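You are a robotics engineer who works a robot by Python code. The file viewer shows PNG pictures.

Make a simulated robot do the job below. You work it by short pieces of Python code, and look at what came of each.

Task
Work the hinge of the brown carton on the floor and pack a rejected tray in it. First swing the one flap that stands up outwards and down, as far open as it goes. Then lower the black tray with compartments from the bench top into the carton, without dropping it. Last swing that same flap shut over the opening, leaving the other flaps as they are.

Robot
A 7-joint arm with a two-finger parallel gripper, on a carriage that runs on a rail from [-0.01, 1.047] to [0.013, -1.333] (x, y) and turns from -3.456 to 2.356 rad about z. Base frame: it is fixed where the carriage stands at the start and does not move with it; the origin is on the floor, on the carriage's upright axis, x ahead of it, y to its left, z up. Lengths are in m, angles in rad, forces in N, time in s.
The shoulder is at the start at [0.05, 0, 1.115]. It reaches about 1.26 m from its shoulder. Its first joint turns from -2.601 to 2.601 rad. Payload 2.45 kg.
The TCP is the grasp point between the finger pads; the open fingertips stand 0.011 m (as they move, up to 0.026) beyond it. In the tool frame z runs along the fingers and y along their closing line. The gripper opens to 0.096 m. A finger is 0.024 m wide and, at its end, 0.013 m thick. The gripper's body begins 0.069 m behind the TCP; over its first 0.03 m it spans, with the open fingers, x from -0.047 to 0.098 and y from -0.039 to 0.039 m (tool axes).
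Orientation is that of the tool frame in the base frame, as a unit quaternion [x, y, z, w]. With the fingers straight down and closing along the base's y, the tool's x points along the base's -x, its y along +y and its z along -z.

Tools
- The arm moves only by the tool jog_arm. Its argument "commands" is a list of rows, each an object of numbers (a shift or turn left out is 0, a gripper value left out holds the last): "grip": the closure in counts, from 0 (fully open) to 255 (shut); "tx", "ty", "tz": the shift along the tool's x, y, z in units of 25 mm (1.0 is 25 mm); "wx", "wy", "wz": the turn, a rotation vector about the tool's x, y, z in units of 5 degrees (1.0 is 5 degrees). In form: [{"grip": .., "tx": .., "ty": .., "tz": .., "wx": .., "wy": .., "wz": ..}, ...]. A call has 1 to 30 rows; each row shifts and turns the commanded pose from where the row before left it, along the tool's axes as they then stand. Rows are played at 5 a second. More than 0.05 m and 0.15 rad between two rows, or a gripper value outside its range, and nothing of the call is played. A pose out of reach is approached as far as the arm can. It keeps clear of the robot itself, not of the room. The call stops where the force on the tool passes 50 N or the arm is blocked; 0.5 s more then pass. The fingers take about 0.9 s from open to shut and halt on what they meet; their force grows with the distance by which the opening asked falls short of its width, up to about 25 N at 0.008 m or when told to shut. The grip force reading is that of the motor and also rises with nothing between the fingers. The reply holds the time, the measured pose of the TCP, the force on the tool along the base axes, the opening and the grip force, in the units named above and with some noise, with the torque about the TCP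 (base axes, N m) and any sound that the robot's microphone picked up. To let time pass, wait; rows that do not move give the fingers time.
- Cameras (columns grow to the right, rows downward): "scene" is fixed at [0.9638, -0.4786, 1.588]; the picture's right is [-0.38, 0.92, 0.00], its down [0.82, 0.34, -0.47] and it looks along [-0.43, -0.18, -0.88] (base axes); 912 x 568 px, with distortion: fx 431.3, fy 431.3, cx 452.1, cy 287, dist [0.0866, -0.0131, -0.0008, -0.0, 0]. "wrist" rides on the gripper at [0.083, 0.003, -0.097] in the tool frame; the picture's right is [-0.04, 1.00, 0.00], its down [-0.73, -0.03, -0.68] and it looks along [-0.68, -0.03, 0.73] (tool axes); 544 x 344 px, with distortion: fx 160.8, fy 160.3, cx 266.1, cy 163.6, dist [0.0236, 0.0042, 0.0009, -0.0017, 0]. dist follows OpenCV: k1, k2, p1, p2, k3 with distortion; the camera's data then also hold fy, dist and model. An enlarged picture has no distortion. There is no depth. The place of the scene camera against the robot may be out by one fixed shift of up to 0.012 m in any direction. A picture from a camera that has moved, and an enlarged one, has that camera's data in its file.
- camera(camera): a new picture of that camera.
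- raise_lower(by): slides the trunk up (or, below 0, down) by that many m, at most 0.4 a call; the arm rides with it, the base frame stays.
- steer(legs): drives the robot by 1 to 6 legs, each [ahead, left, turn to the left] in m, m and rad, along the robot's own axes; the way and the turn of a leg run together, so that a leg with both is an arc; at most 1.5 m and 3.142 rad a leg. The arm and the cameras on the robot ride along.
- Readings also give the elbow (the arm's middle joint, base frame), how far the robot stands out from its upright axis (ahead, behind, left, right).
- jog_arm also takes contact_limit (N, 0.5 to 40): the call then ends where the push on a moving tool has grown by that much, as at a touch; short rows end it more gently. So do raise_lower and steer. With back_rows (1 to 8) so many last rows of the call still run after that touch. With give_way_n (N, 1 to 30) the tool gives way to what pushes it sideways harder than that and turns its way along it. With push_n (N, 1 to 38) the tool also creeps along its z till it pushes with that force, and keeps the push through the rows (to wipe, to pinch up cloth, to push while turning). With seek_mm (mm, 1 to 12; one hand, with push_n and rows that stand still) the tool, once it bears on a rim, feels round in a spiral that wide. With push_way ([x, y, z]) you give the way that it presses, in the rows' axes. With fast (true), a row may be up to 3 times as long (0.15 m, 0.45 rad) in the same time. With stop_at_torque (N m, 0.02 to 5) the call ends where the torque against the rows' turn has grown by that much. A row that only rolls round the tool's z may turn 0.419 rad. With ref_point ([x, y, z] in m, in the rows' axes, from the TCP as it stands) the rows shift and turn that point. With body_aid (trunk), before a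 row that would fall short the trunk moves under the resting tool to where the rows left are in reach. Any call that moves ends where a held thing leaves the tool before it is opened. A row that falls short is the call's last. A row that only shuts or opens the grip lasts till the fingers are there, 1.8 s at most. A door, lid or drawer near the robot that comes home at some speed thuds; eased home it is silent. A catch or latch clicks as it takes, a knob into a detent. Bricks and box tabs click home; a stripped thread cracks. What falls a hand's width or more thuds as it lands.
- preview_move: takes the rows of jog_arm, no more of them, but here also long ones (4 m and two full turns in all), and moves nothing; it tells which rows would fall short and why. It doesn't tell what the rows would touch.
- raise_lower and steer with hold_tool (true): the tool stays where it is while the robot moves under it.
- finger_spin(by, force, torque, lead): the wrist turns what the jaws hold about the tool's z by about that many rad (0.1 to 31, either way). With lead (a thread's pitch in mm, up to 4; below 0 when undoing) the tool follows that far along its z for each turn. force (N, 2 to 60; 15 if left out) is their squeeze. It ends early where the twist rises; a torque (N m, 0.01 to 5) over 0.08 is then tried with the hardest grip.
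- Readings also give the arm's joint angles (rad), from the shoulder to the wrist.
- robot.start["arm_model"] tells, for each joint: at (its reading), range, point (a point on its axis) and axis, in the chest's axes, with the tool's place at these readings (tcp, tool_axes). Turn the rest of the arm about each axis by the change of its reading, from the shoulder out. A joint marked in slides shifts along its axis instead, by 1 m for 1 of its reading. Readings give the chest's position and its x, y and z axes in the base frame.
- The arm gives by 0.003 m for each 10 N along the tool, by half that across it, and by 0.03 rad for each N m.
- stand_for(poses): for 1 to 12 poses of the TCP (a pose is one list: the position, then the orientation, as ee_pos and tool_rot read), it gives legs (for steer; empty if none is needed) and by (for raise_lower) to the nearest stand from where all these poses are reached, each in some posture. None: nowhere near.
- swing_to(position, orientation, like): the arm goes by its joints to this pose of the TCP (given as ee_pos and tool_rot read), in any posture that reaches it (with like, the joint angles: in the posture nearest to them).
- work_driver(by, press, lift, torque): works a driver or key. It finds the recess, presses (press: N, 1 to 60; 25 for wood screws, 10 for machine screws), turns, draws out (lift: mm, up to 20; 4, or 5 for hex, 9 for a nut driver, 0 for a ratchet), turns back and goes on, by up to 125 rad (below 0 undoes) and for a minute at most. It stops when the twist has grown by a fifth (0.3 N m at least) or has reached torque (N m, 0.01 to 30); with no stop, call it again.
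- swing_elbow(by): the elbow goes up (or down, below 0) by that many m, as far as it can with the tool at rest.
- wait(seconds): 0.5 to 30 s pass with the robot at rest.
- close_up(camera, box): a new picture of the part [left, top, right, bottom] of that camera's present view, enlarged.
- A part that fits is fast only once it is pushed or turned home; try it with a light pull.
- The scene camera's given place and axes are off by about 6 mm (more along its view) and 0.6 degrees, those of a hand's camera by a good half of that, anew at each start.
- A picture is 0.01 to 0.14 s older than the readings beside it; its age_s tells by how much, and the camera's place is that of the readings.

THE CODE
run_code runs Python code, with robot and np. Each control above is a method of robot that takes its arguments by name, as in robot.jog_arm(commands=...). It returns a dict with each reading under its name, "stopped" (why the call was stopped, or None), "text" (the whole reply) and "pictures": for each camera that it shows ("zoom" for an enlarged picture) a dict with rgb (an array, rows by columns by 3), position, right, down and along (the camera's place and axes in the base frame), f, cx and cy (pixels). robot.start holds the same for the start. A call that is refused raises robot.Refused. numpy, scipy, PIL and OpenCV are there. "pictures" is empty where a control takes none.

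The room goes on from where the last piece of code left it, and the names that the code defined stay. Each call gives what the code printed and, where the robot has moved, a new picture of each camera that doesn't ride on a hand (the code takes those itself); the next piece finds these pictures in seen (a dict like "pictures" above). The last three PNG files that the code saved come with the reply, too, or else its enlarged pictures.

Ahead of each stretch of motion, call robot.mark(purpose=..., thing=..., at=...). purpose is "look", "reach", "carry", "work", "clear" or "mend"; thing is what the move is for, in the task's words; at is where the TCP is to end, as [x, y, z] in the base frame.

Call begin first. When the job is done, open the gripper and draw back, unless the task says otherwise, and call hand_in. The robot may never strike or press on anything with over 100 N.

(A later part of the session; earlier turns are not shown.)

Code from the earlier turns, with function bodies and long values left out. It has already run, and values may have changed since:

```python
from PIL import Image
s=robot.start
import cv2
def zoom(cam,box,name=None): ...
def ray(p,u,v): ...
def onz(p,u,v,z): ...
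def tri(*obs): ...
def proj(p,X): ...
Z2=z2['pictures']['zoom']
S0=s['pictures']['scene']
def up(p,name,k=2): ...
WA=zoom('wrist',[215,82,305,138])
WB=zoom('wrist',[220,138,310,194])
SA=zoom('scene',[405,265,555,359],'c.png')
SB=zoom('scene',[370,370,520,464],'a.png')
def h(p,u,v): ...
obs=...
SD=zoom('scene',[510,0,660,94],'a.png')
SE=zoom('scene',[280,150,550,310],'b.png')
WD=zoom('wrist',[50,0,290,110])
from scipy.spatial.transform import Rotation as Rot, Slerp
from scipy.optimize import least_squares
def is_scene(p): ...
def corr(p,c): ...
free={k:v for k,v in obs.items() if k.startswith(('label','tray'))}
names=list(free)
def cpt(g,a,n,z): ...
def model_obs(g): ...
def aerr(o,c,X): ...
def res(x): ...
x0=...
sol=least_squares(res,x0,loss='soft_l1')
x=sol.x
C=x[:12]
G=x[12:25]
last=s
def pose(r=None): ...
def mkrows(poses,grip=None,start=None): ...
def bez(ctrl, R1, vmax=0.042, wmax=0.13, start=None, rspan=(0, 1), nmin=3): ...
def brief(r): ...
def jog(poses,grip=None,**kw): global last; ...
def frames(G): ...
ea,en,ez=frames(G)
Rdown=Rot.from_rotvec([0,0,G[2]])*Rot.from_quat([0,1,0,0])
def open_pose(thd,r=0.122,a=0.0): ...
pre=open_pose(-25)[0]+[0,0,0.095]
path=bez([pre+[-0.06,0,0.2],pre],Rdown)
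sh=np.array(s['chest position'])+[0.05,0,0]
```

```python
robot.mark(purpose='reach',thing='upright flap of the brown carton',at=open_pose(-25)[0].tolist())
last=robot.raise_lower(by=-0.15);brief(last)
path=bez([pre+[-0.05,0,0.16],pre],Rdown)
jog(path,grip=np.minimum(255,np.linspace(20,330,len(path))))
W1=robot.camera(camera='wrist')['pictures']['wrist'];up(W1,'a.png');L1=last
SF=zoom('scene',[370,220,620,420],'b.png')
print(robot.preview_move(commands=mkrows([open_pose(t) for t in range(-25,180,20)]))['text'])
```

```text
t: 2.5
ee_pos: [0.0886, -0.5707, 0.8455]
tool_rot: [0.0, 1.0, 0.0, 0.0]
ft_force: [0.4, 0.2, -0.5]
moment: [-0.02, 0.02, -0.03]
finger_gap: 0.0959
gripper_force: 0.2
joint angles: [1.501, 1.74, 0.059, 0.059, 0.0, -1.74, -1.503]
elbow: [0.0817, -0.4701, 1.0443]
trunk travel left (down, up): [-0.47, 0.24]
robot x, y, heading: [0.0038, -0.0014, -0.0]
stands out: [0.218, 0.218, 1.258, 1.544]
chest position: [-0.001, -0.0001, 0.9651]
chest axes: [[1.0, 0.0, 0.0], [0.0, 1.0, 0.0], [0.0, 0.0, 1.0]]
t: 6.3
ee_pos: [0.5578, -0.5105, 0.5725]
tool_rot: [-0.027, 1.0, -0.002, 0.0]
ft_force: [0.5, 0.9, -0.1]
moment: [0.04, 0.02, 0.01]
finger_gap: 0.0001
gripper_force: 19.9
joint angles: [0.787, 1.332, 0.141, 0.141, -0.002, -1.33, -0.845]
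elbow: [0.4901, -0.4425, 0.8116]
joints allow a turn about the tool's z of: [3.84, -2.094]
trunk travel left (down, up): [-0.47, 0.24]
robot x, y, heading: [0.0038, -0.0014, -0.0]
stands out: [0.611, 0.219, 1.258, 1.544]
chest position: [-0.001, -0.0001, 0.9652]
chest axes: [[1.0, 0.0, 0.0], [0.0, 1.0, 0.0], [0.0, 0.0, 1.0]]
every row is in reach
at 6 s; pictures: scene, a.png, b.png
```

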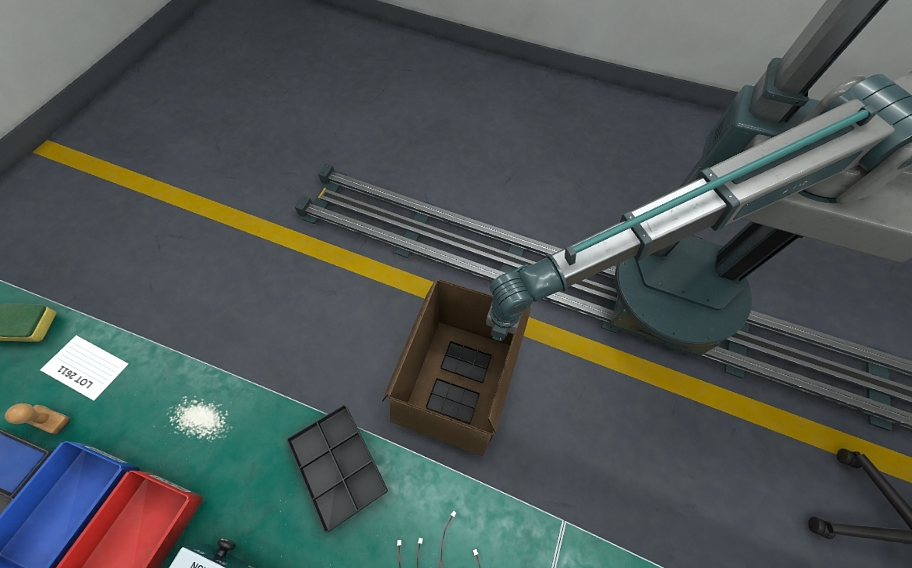

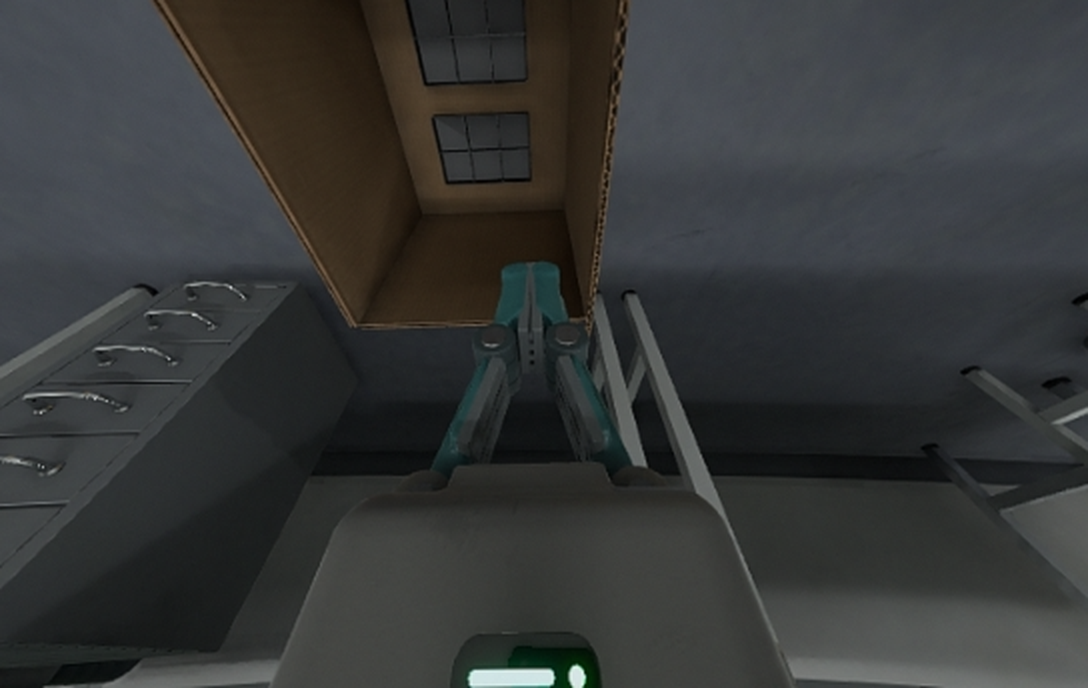

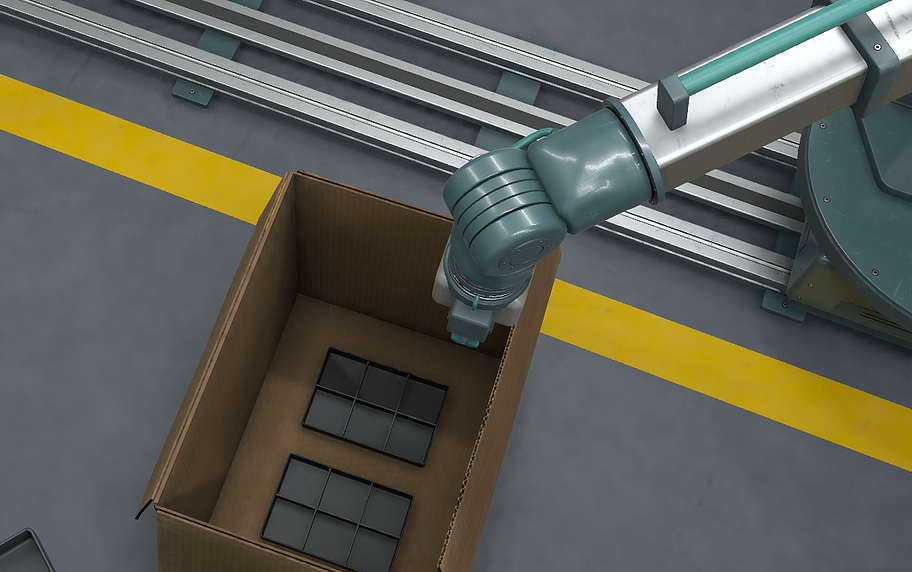

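```python
def carton_lines(g,th):
    L,Wd,H,F=g[3]/2,g[4]/2,g[5],g[6];ls=[]
    for z in(g[12],H):
        c=[cpt(g,-L,-Wd,z),cpt(g,L,-Wd,z),cpt(g,L,Wd,z),cpt(g,-L,Wd,z)];ls+=[(c[i],c[(i+1)%4]) for i in range(4)]
    l=L-g[11];f=[cpt(g,-l,Wd+.004,H),cpt(g,-l,Wd+.004+F*np.sin(th),H+F*np.cos(th)),cpt(g,l,Wd+.004+F*np.sin(th),H+F*np.cos(th)),cpt(g,l,Wd+.004,H)]
    return ls+[(f[i],f[i+1]) for i in range(3)]
def overlay(p,lines,name,k=2,gain=1.5):
    q=corr(p,C);im=cv2.resize(np.clip(p['rgb']*gain,0,255).astype(np.uint8),None,fx=k,fy=k,interpolation=cv2.INTER_CUBIC)
    for a,b in lines:
        X=np.linspace(a,b,25);D=X-q['position'];X=X[D@q['along']>0.3*np.linalg.norm(D,axis=1)]
        if len(X):
            for u,v in proj(q,X)*k+(k-1)/2:
                if abs(u)<5000 and abs(v)<5000: cv2.circle(im,(int(round(u)),int(round(v))),1,(0,255,0),-1)
    Image.fromarray(im).save(name)
overlay(W1,carton_lines(G,G[7]),'a.png')
W1a=zoom('wrist',[160,30,320,130]);overlay(W1a,[],'b.png')
W1b=zoom('wrist',[160,110,330,215]);overlay(W1b,[],'c.png')
```

```text
at 6 s; pictures: a.png, b.png, c.png
```

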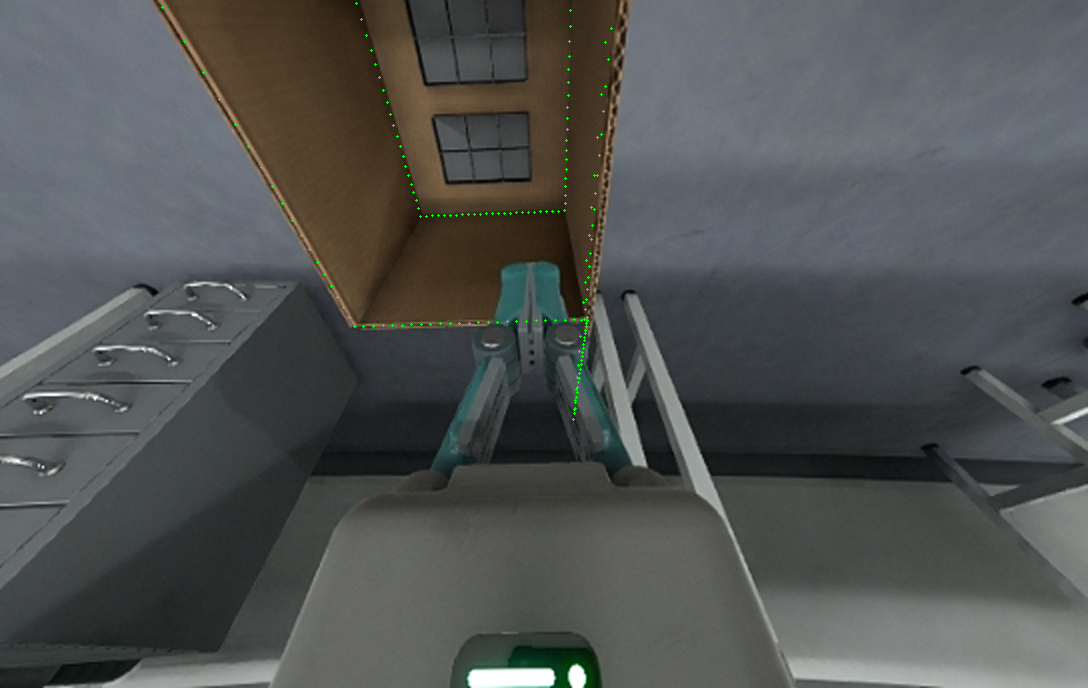

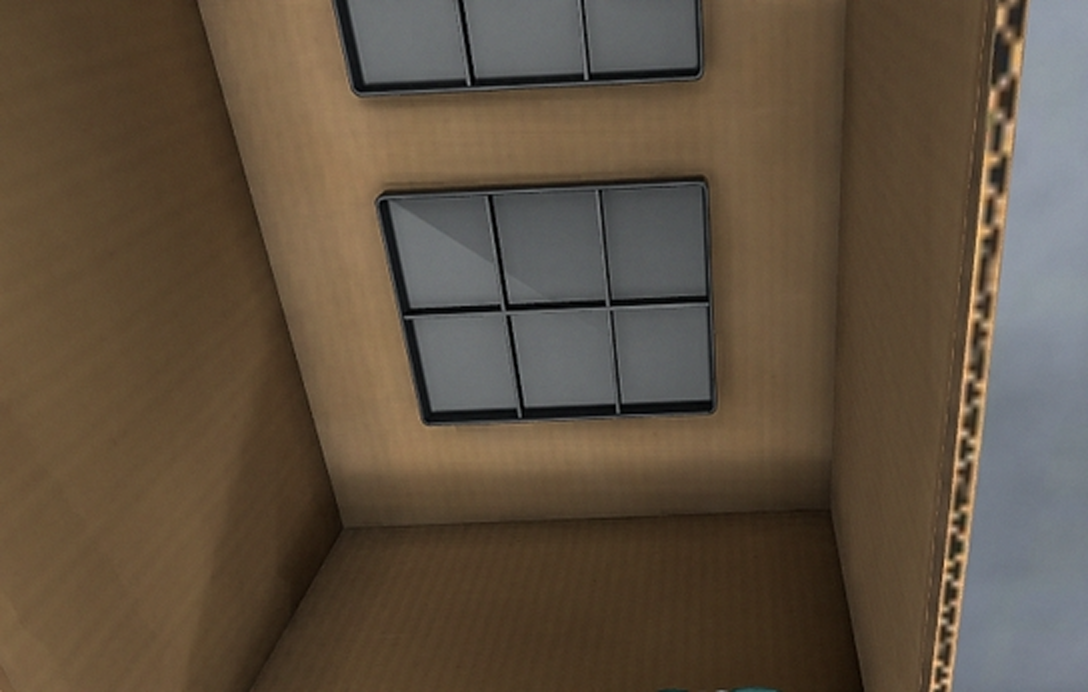

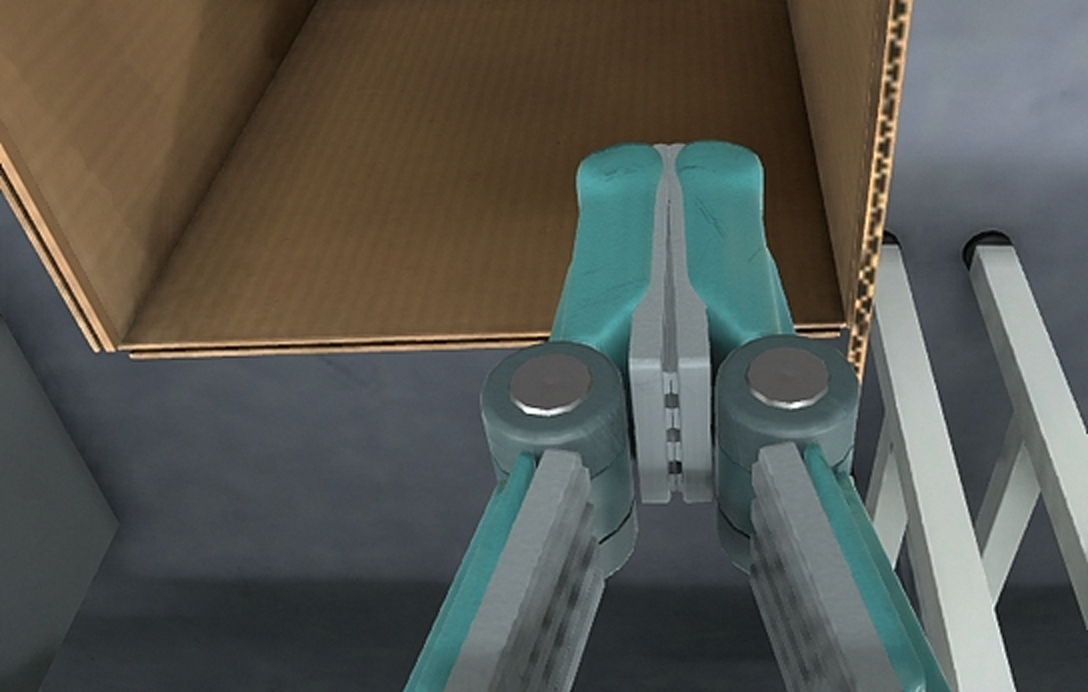

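```python
for k,uv in zip('abcd',[(376,197),(708,181),(717,414),(423,426)]): free['tray in '+k]=free['tray in '+k][:2]+[h(W1a,*uv)]
_mo=model_obs
def model_obs(g):
    L,Wd,H=g[3]/2,g[4]/2,g[5]
    return _mo(g)+[(cpt(g,L,-Wd,H),[h(W1b,116,348)]),(cpt(g,L,Wd,H),[h(W1b,845,326)]),(cpt(g,L-.002,-Wd+.002,g[12]),[h(W1a,343,527)]),(cpt(g,L-.002,Wd-.002,g[12]),[h(W1a,831,510)])]
sol=least_squares(res,x,loss='soft_l1');x=sol.x;C=x[:12];G=x[12:25].copy()
print(C,'\n',G,np.degrees(G[7:11]));print(dict(zip(names,x[25:].reshape(-1,3))));print(abs(res(x)).max())
ea,en,ez=frames(G);Rdown=Rot.from_rotvec([0,0,G[2]])*Rot.from_quat([0,1,0,0])
assert abs(G[5]-0.355)<0.008 and abs(G[1]+0.604)<0.008
p0=pose()[0];p1=open_pose(-22)[0]
path=[(p0+(p1-p0)*f,Rdown) for f in(0.12,0.35,0.62,0.85,0.96)]+[open_pose(t) for t in(-15,-10,-5,1,8,16,24,32,40,48,56,64,71,75)]
robot.mark(purpose='work',thing='upright flap of the brown carton',at=open_pose(170)[0].tolist())
jog(path)
W2=robot.camera(camera='wrist')['pictures']['wrist'];overlay(W2,carton_lines(G,np.radians(75)),'a.png')
SF=zoom('scene',[370,260,640,470]);overlay(SF,carton_lines(G,np.radians(75)),'b.png',k=1)
```

```text
[-0.0004  0.0099  0.0022 -0.0132  0.0049 -0.0122 -0.0009 -0.0002 -0.0058 -0.0029  0.0093 -0.0031] 
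 [ 0.5649 -0.5996  0.0647  0.3926  0.3046  0.3538  0.1533 -0.2103  2.8751  2.9933  2.8896  0.0037  0.0084] [-12.0485 164.7298 171.5058 165.5621]
{'tray in a': array([ 0.5905, -0.6816,  0.0194]), 'tray in b': array([ 0.5789, -0.5148,  0.0238]), 'tray in c': array([ 0.6902, -0.5077,  0.0224]), 'tray in d': array([ 0.7017, -0.6749,  0.0201]), 'label1': array([ 0.9559, -1.2613,  0.7513]), 'label2': array([ 0.9657, -1.1347,  0.7508]), 'label3': array([ 1.0406, -1.1399,  0.7519]), 'label4': array([ 1.0313, -1.2669,  0.7515]), 'b1': array([ 0.1545, -1.4828,  0.0153]), 'b2': array([ 0.1482, -1.0362,  0.0152]), 'b3': array([ 0.1432, -0.5915,  0.0153]), 'e1': array([ 0.0972, -1.5232,  0.0642]), 'e2': array([ 0.1392, -1.5225,  0.0653])}
2.3803286586614236
t: 10.6
ee_pos: [0.5466, -0.328, 0.4183]
tool_rot: [-0.032, 0.995, -0.092, 0.003]
ft_force: [0.2, 0.1, 0.2]
moment: [0.02, -0.05, 0.03]
finger_gap: 0.0001
gripper_force: 20.4
joint angles: [0.527, 1.042, 0.101, 0.101, -0.188, -0.944, -0.489]
elbow: [0.4703, -0.2446, 0.6799]
joints allow a turn about the tool's z of: [3.491, -2.443]
trunk travel left (down, up): [-0.47, 0.24]
robot x, y, heading: [0.0038, -0.0014, -0.0]
stands out: [0.594, 0.219, 1.258, 1.544]
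chest position: [-0.001, -0.0001, 0.9652]
chest axes: [[1.0, 0.0, 0.0], [0.0, 1.0, 0.0], [0.0, 0.0, 1.0]]
at 11 s; pictures: scene, a.png, b.png
```

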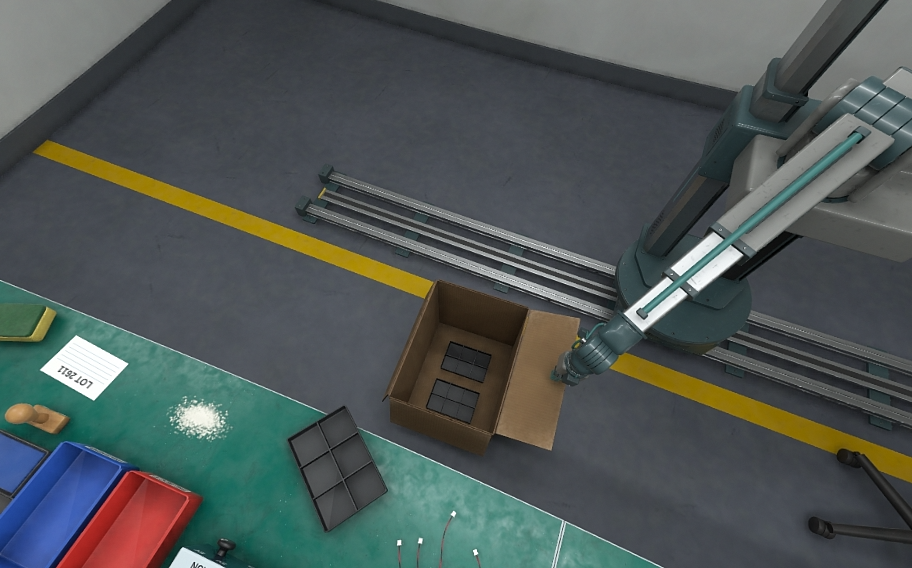

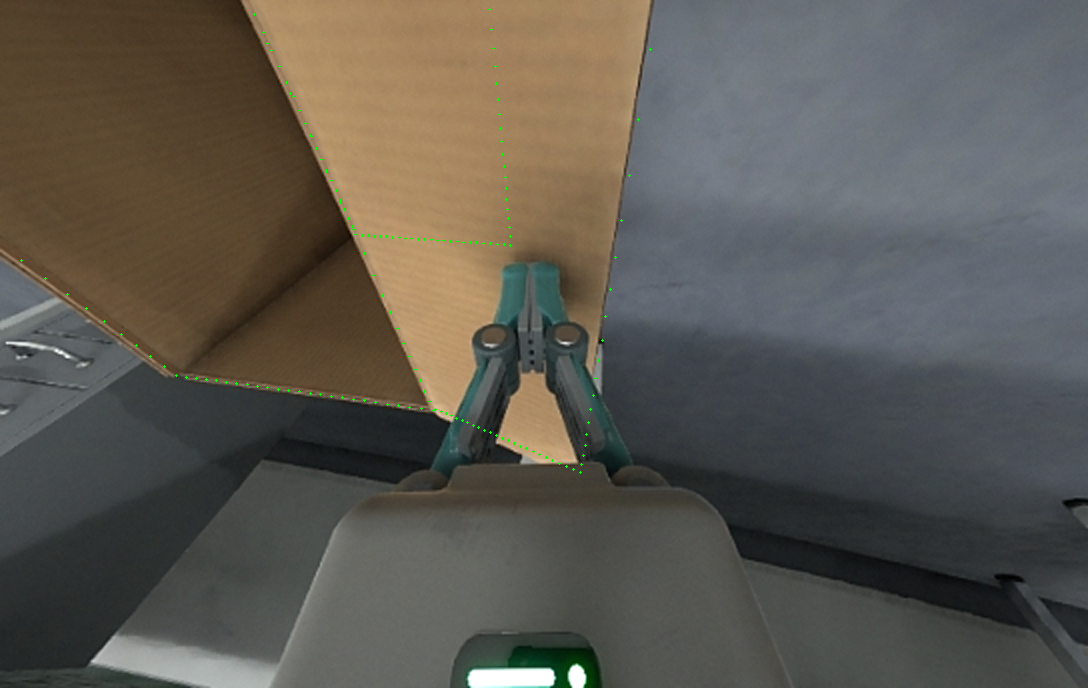

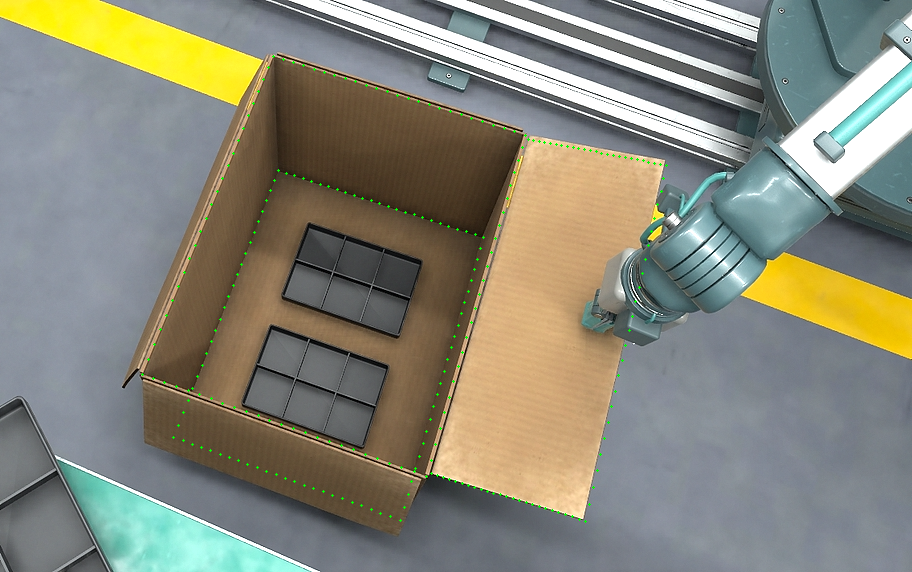

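```python
jog([open_pose(t) for t in(80,88,97,106,115,124,133,141,148,153)])
jog([open_pose(t) for t in np.arange(155,171.1,2)],contact_limit=2.5)
def flap_angle_from_pose():
    p=pose()[0];ts=np.arange(140,185,.25);return ts[np.argmin([np.linalg.norm(open_pose(t)[0]-p) for t in ts])]
th=flap_angle_from_pose();print(th,last['stopped'])
W3=robot.camera(camera='wrist')['pictures']['wrist'];overlay(W3,carton_lines(G,np.radians(th)),'a.png')
SG=zoom('scene',[370,260,640,470]);overlay(SG,carton_lines(G,np.radians(th)),'b.png',k=1)
```

```text
t: 13.0
ee_pos: [0.5516, -0.368, 0.2671]
tool_rot: [-0.034, 0.964, -0.264, 0.01]
ft_force: [-0.8, 0.2, 0.0]
moment: [0.02, -0.03, 0.0]
finger_gap: 0.0001
gripper_force: 19.9
joint angles: [0.482, 0.829, 0.148, 0.148, -0.764, -0.679, 0.019]
elbow: [0.4776, -0.2214, 0.5217]
joints allow a turn about the tool's z of: [2.967, -2.967]
trunk travel left (down, up): [-0.47, 0.24]
robot x, y, heading: [0.0038, -0.0014, -0.0]
stands out: [0.596, 0.219, 1.258, 1.544]
chest position: [-0.001, -0.0001, 0.9652]
chest axes: [[1.0, 0.0, 0.0], [0.0, 1.0, 0.0], [0.0, 0.0, 1.0]]
t: 15.3
ee_pos: [0.5492, -0.4032, 0.2533]
tool_rot: [-0.03, 0.961, -0.274, 0.01]
ft_force: [-0.3, 0.4, -1.1]
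moment: [0.03, 0.02, -0.03]
finger_gap: 0.0001
gripper_force: 20.4
joint angles: [0.529, 0.826, 0.159, 0.159, -0.801, -0.656, 0.017]
elbow: [0.4796, -0.2504, 0.504]
joints allow a turn about the tool's z of: [2.967, -2.967]
trunk travel left (down, up): [-0.47, 0.24]
robot x, y, heading: [0.0038, -0.0014, -0.0]
stands out: [0.596, 0.219, 1.258, 1.544]
chest position: [-0.001, -0.0001, 0.9652]
chest axes: [[1.0, 0.0, 0.0], [0.0, 1.0, 0.0], [0.0, 0.0, 1.0]]
171.25 None
at 15 s; pictures: scene, a.png, b.png
```

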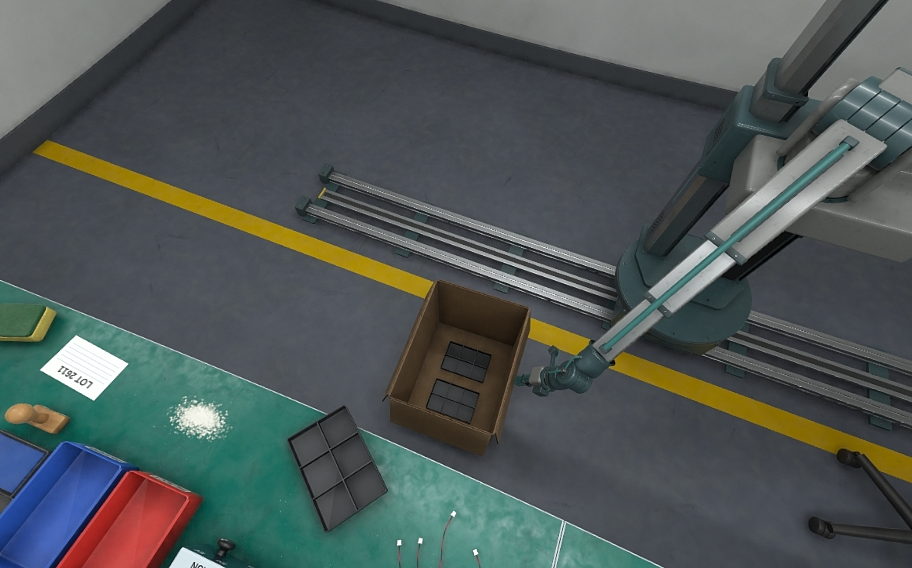

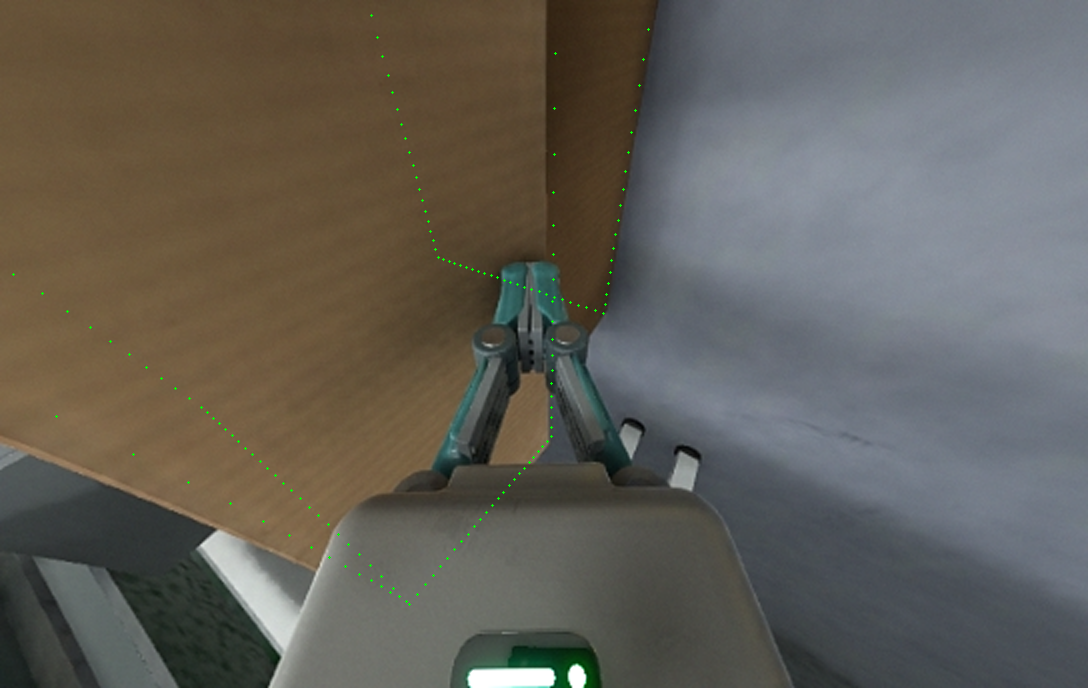

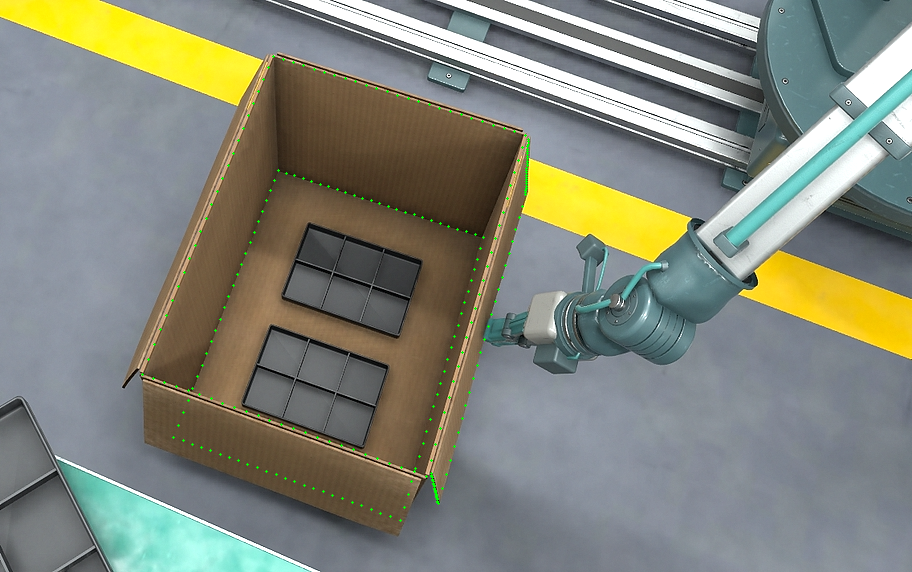

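```python
SH=zoom('scene',[430,380,580,474])
SI=zoom('scene',[450,280,600,374])
def crop(p,box,name,k=5,gain=1.7,pts=()):
    im=np.clip(p['rgb'][box[1]:box[3],box[0]:box[2]]*gain,0,255).astype(np.uint8)
    im=cv2.resize(im,None,fx=k,fy=k,interpolation=cv2.INTER_CUBIC)
    for X in pts:
        u,v=(proj(corr(p,C),X)[0]-box[:2])*k+(k-1)/2;cv2.circle(im,(int(u),int(v)),2,(0,255,0),-1)
    Image.fromarray(im).save(name)
def tipc(t,sg=1): return cpt(G,sg*(G[3]/2-G[11]),G[4]/2+.005+G[6]*np.sin(np.radians(t)),G[5]+G[6]*np.cos(np.radians(t)))
u,v=proj(corr(SH,C),tipc(171))[0].astype(int);boxH=[u-90,v-100,u+70,v+40]
crop(SH,boxH,'a.png',pts=[tipc(t) for t in(165,170,175,180)])
u,v=proj(corr(SI,C),tipc(171,-1))[0].astype(int);boxI=[u-90,v-150,u+70,v+30]
crop(SI,boxI,'b.png',k=4,pts=[tipc(t,-1) for t in(165,170,175,180)])
```

```text
at 15 s; pictures: a.png, b.png
```

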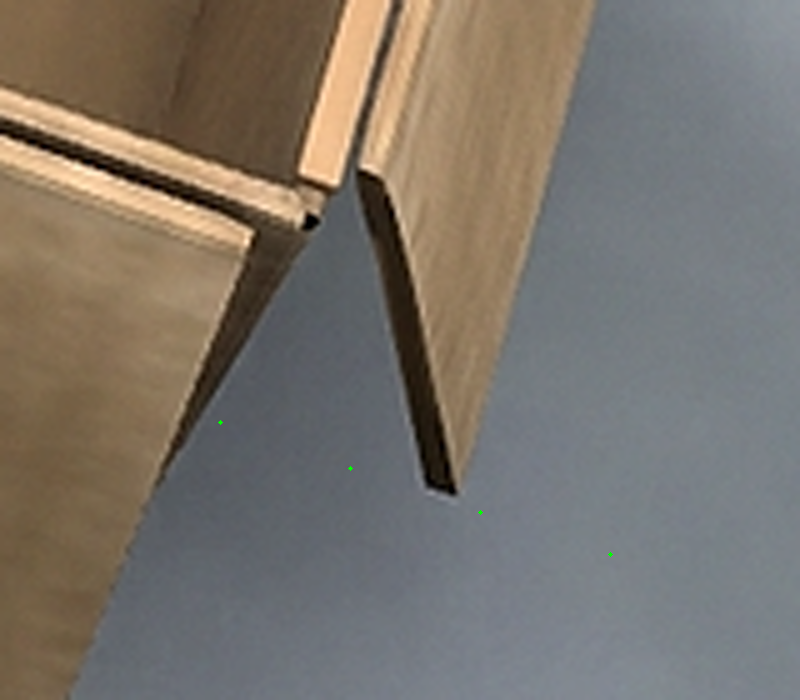

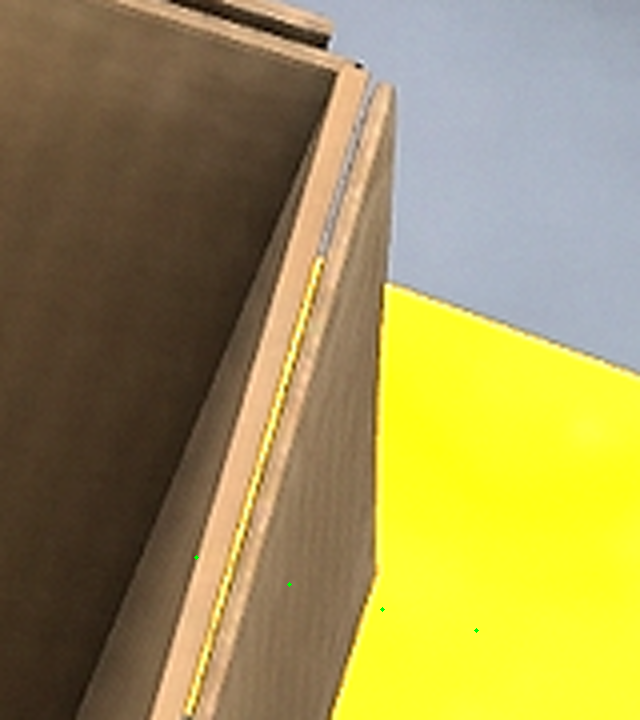

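```python
jog([open_pose(t) for t in (172,172.7,173.4,174.1,174.8,174.8,174.8)],contact_limit=2.0)
th=flap_angle_from_pose();print(th,last['stopped'])
SH2=zoom('scene',[430,380,580,474]);crop(SH2,boxH,'a.png',pts=[tipc(t) for t in(165,170,175,180)])
```

```text
t: 16.8
ee_pos: [0.555, -0.4089, 0.2502]
tool_rot: [-0.03, 0.961, -0.276, 0.005]
ft_force: [-0.4, 1.0, -0.3]
mean force: [-0.49, 0.54, -0.04]
moment: [0.03, 0.02, 0.0]
finger_gap: 0.0001
gripper_force: 20.6
joint angles: [0.532, 0.829, 0.162, 0.162, -0.801, -0.663, 0.009]
elbow: [0.4847, -0.2598, 0.4983]
joints allow a turn about the tool's z of: [2.967, -2.967]
trunk travel left (down, up): [-0.47, 0.24]
robot x, y, heading: [0.0038, -0.0014, -0.0]
stands out: [0.601, 0.219, 1.258, 1.544]
chest position: [-0.001, -0.0001, 0.9652]
chest axes: [[1.0, 0.0, 0.0], [0.0, 1.0, 0.0], [0.0, 0.0, 1.0]]
174.5 None
at 17 s; pictures: scene, a.png
```

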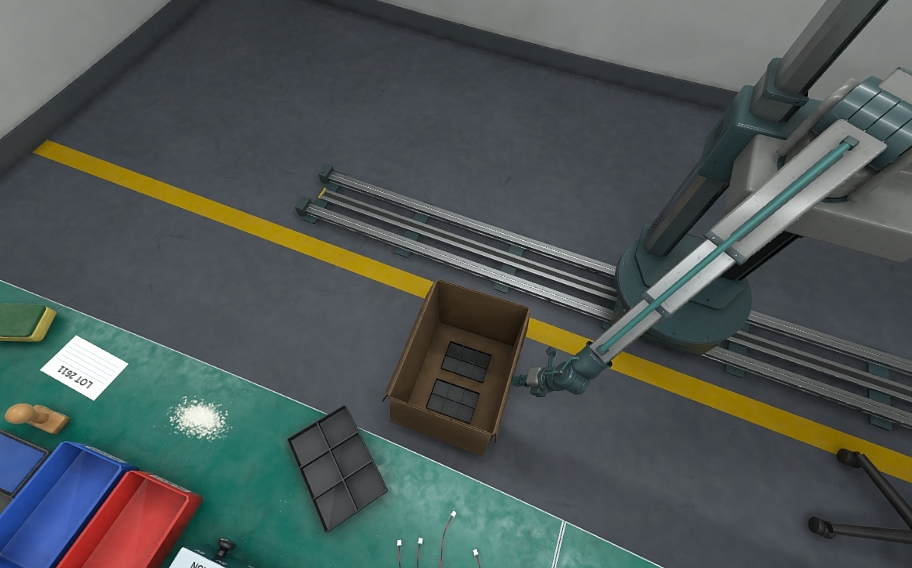

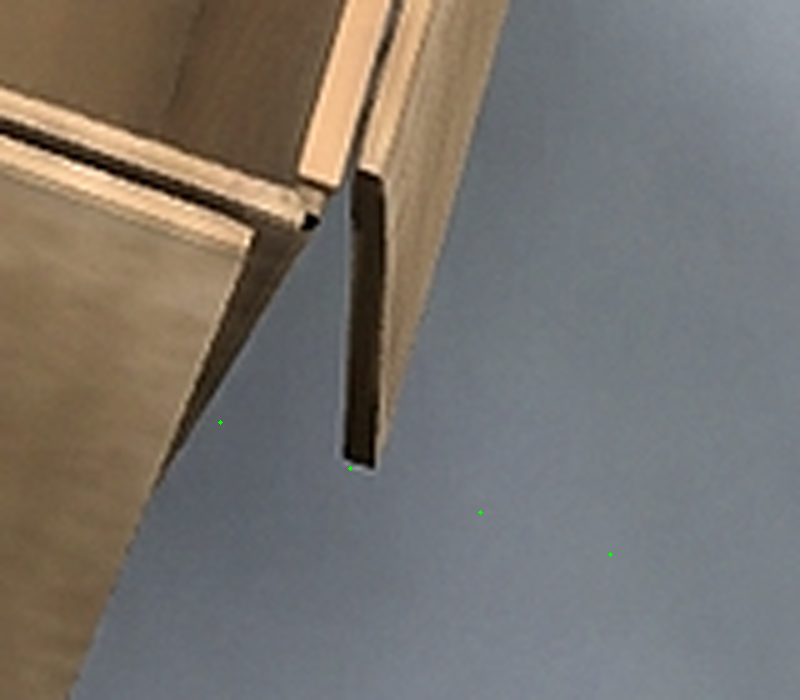

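```python
p0,R0=pose();tt=en*np.cos(np.radians(175.5))-ez*np.sin(np.radians(175.5))
jog([(p0+tt*d,R0) for d in (0.0012,0.0024,0.0035,0.0035,0.0035,0.0035)],contact_limit=2.0)
th=flap_angle_from_pose();print(th,last['stopped'])
SH3=zoom('scene',[430,380,580,474]);crop(SH3,boxH,'a.png',pts=[tipc(t) for t in(165,170,175,180)])
```

```text
t: 17.8
ee_pos: [0.5542, -0.4095, 0.2513]
tool_rot: [-0.031, 0.961, -0.276, 0.006]
ft_force: [0.0, -0.7, -0.1]
moment: [0.02, -0.05, 0.02]
finger_gap: 0.0001
gripper_force: 20.4
joint angles: [0.534, 0.831, 0.162, 0.162, -0.801, -0.663, 0.007]
elbow: [0.4841, -0.2574, 0.5022]
joints allow a turn about the tool's z of: [2.967, -2.967]
trunk travel left (down, up): [-0.47, 0.24]
robot x, y, heading: [0.0038, -0.0014, -0.0]
stands out: [0.6, 0.218, 1.258, 1.544]
chest position: [-0.001, -0.0001, 0.9652]
chest axes: [[1.0, -0.0001, 0.0], [0.0001, 1.0, 0.0], [0.0, 0.0, 1.0]]
stopped in row 3: the force on the tool changed by as much as was asked; the commanded pose now lies on the row's line, as far along as the tool got
174.5 stopped in row 3: the force on the tool changed by as much as was asked; the commanded pose now lies on the row's line, as far along as the tool got
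at 18 s; pictures: scene, a.png
```

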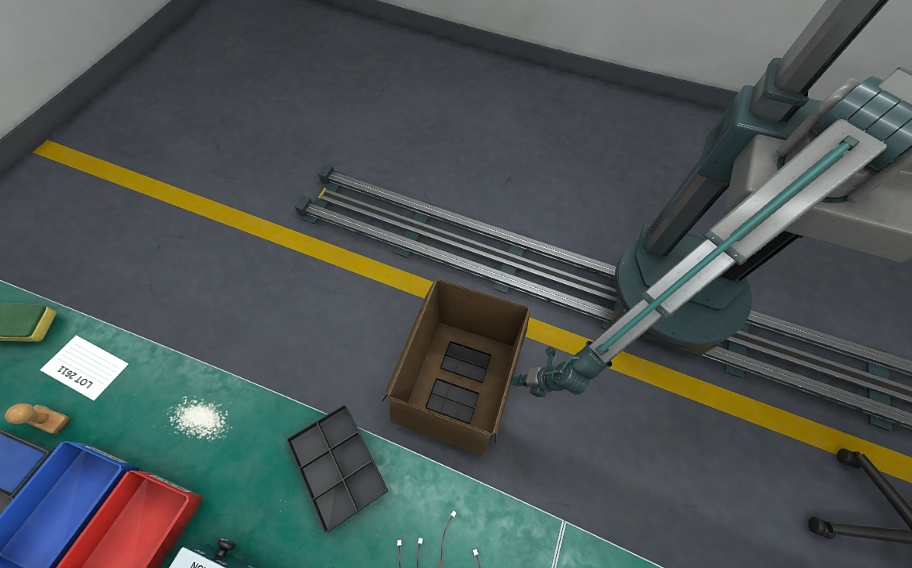

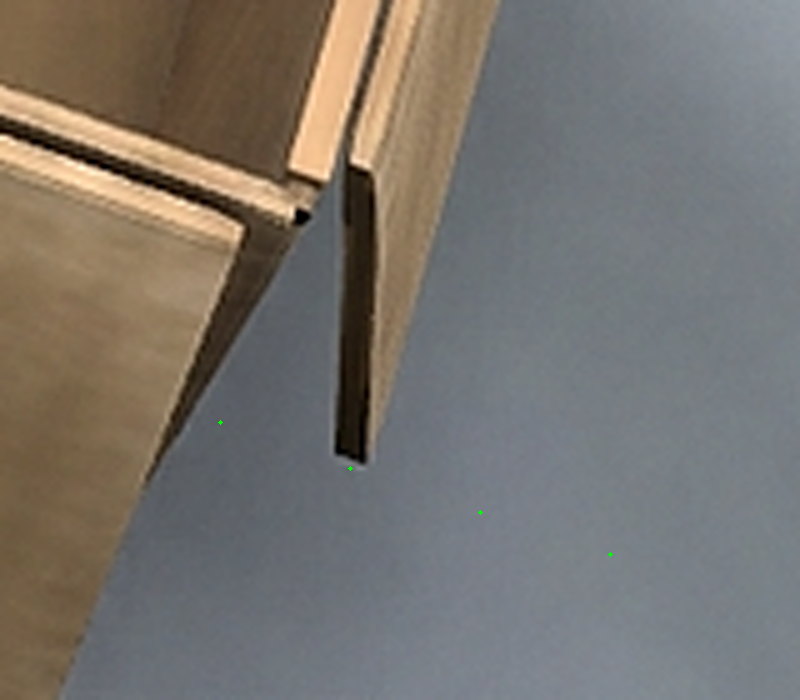

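```python
Z2c=corr(Z2,C)
for zt in(0.765,0.77,0.775):
    cs=np.array([onz(Z2c,*c,zt) for c in [(472,57),(256,184),(404,525),(635,378)]])
    print(zt,cs.mean(0),[round(np.linalg.norm(cs[i]-cs[(i+1)%4]),4) for i in range(4)])
d0,d1,x0_,x1_=[onz(Z2c,*c,0.767) for c in[(368,124),(520,443),(417,224),(467,334)]]
tyaw=np.arctan2(*(d1-d0)[1::-1]);tc=(x0_+x1_)/2;print(tc,np.degrees(tyaw))
print('bench edge',onz(Z2c,190,0,.751),onz(Z2c,911,315,.751))
Rt=Rot.from_rotvec([0,0,tyaw])*Rot.from_quat([0,1,0,0])
p0=pose()[0];dy=-0.29
tgt=np.array([tc[0]-0.012,tc[1]-dy,0.87])
path=bez([p0+en*0.13+[0,0,0.06],np.array([0.58,-0.34,0.7]),np.array([0.68,-0.37,0.93]),tgt],Rt,vmax=0.046,rspan=(0.08,0.9))
print(len(path));print(np.array([p for p,_ in path]))
print(robot.preview_move(commands=mkrows(path))['text'])
```

```text
0.765 [ 0.9758 -0.6824  0.765 ] [np.float64(0.1124), np.float64(0.1666), np.float64(0.1124), np.float64(0.1685)]
0.77 [ 0.9757 -0.6811  0.77  ] [np.float64(0.1117), np.float64(0.1655), np.float64(0.1117), np.float64(0.1674)]
0.775 [ 0.9757 -0.6799  0.775 ] [np.float64(0.111), np.float64(0.1645), np.float64(0.111), np.float64(0.1664)]
[ 0.9757 -0.6813  0.767 ] 55.12855838110092
bench edge [ 0.9107 -0.8677  0.751 ] [ 0.9047 -0.476   0.751 ]
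22
[[ 0.5534 -0.3946  0.2605]
 [ 0.5533 -0.3718  0.2868]
 [ 0.5554 -0.354   0.3267]
 [ 0.5592 -0.3435  0.3691]
 [ 0.5645 -0.3375  0.4121]
 [ 0.5711 -0.3344  0.4554]
 [ 0.5791 -0.3334  0.4984]
 [ 0.5886 -0.3339  0.5412]
 [ 0.5997 -0.3357  0.5836]
 [ 0.6126 -0.3385  0.6254]
 [ 0.6278 -0.3422  0.6663]
 [ 0.6456 -0.3465  0.7061]
 [ 0.6666 -0.3514  0.7443]
 [ 0.6913 -0.3568  0.7801]
 [ 0.7203 -0.3625  0.8123]
 [ 0.7541 -0.3683  0.8396]
 [ 0.7923 -0.374   0.8602]
 [ 0.8338 -0.3792  0.873 ]
 [ 0.877  -0.3838  0.8783]
 [ 0.9206 -0.3878  0.8768]
 [ 0.9494 -0.3902  0.8728]
 [ 0.9637 -0.3913  0.87  ]]
every row is in reach
at 18 s; pictures: scene
```

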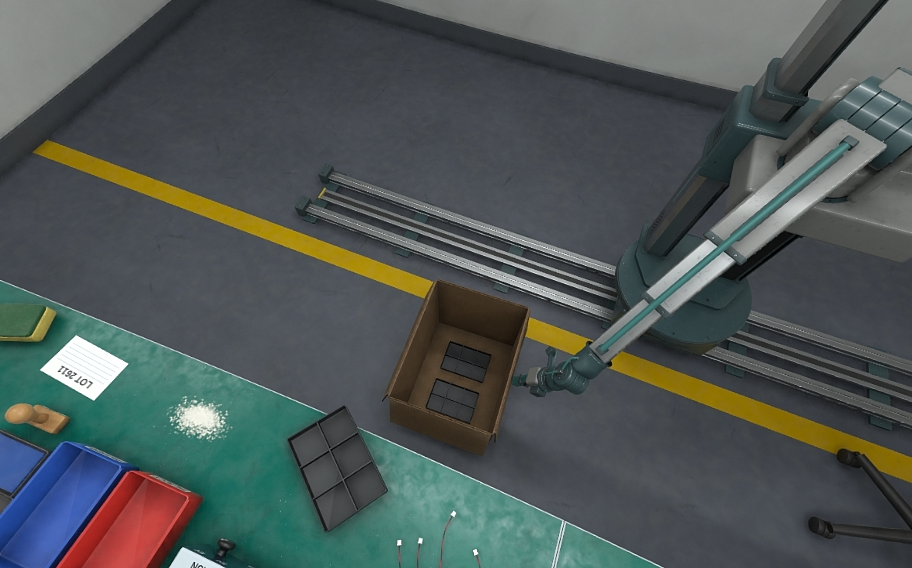

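```python
robot.mark(purpose='reach',thing='black tray with compartments',at=[float(tc[0]),float(tc[1]),0.782])
jog(path,grip=[255]*5+list(np.linspace(245,160,8))+[160]*(len(path)-13))
assert last['stopped'] is None
W4=zoom('wrist',[0,0,300,190])
last=robot.steer(legs=[[0,dy,0]]);brief(last)
W5=robot.camera(camera='wrist')['pictures']['wrist']
def tray_lines(c,yaw,z,L=.0833,Wd=.056):
    g=[c[0],c[1],yaw];k=[cpt(g,-L,-Wd,z),cpt(g,L,-Wd,z),cpt(g,L,Wd,z),cpt(g,-L,Wd,z)]
    return [(k[i],k[(i+1)%4]) for i in range(4)]+[(cpt(g,-L,0,z),cpt(g,L,0,z))]
overlay(W5,tray_lines(tc,tyaw,.768),'a.png',gain=1.2)
W5a=zoom('wrist',[170,0,370,126]);overlay(W5a,[],'b.png',gain=1.4)
overlay(W4,tray_lines(tc,tyaw,.768),'c.png',gain=1.2)
```

```text
t: 22.8
ee_pos: [0.9617, -0.3913, 0.8695]
tool_rot: [-0.464, 0.886, 0.0, 0.001]
ft_force: [0.7, -0.7, 0.1]
moment: [0.0, 0.02, 0.0]
finger_gap: 0.0354
gripper_force: 0.0
joint angles: [0.405, 1.693, 0.271, 0.271, 0.002, -1.693, -1.37]
elbow: [0.8709, -0.3516, 1.0737]
joints allow a turn about the tool's z of: [4.363, -1.571]
trunk travel left (down, up): [-0.47, 0.24]
robot x, y, heading: [0.0038, -0.0014, -0.0]
stands out: [1.011, 0.218, 1.258, 1.544]
chest position: [-0.001, -0.0001, 0.9652]
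chest axes: [[1.0, 0.0, 0.0], [0.0, 1.0, 0.0], [0.0, 0.0, 1.0]]
t: 25.0
ee_pos: [0.9658, -0.6767, 0.8689]
tool_rot: [-0.464, 0.886, 0.0, 0.001]
ft_force: [0.1, 0.3, -0.3]
moment: [-0.01, 0.0, 0.0]
finger_gap: 0.0354
gripper_force: 0.1
joint angles: [0.405, 1.693, 0.271, 0.271, 0.002, -1.693, -1.37]
elbow: [0.8735, -0.6369, 1.0709]
trunk travel left (down, up): [-0.47, 0.24]
robot x, y, heading: [0.0038, -0.2886, 0.001]
stands out: [1.01, 0.218, 1.543, 1.259]
chest position: [0.003, -0.2837, 0.9651]
chest axes: [[1.0, 0.0, -0.0001], [0.0, 1.0, 0.0], [0.0001, 0.0, 1.0]]
at 25 s; pictures: scene, a.png, b.png, c.png
```

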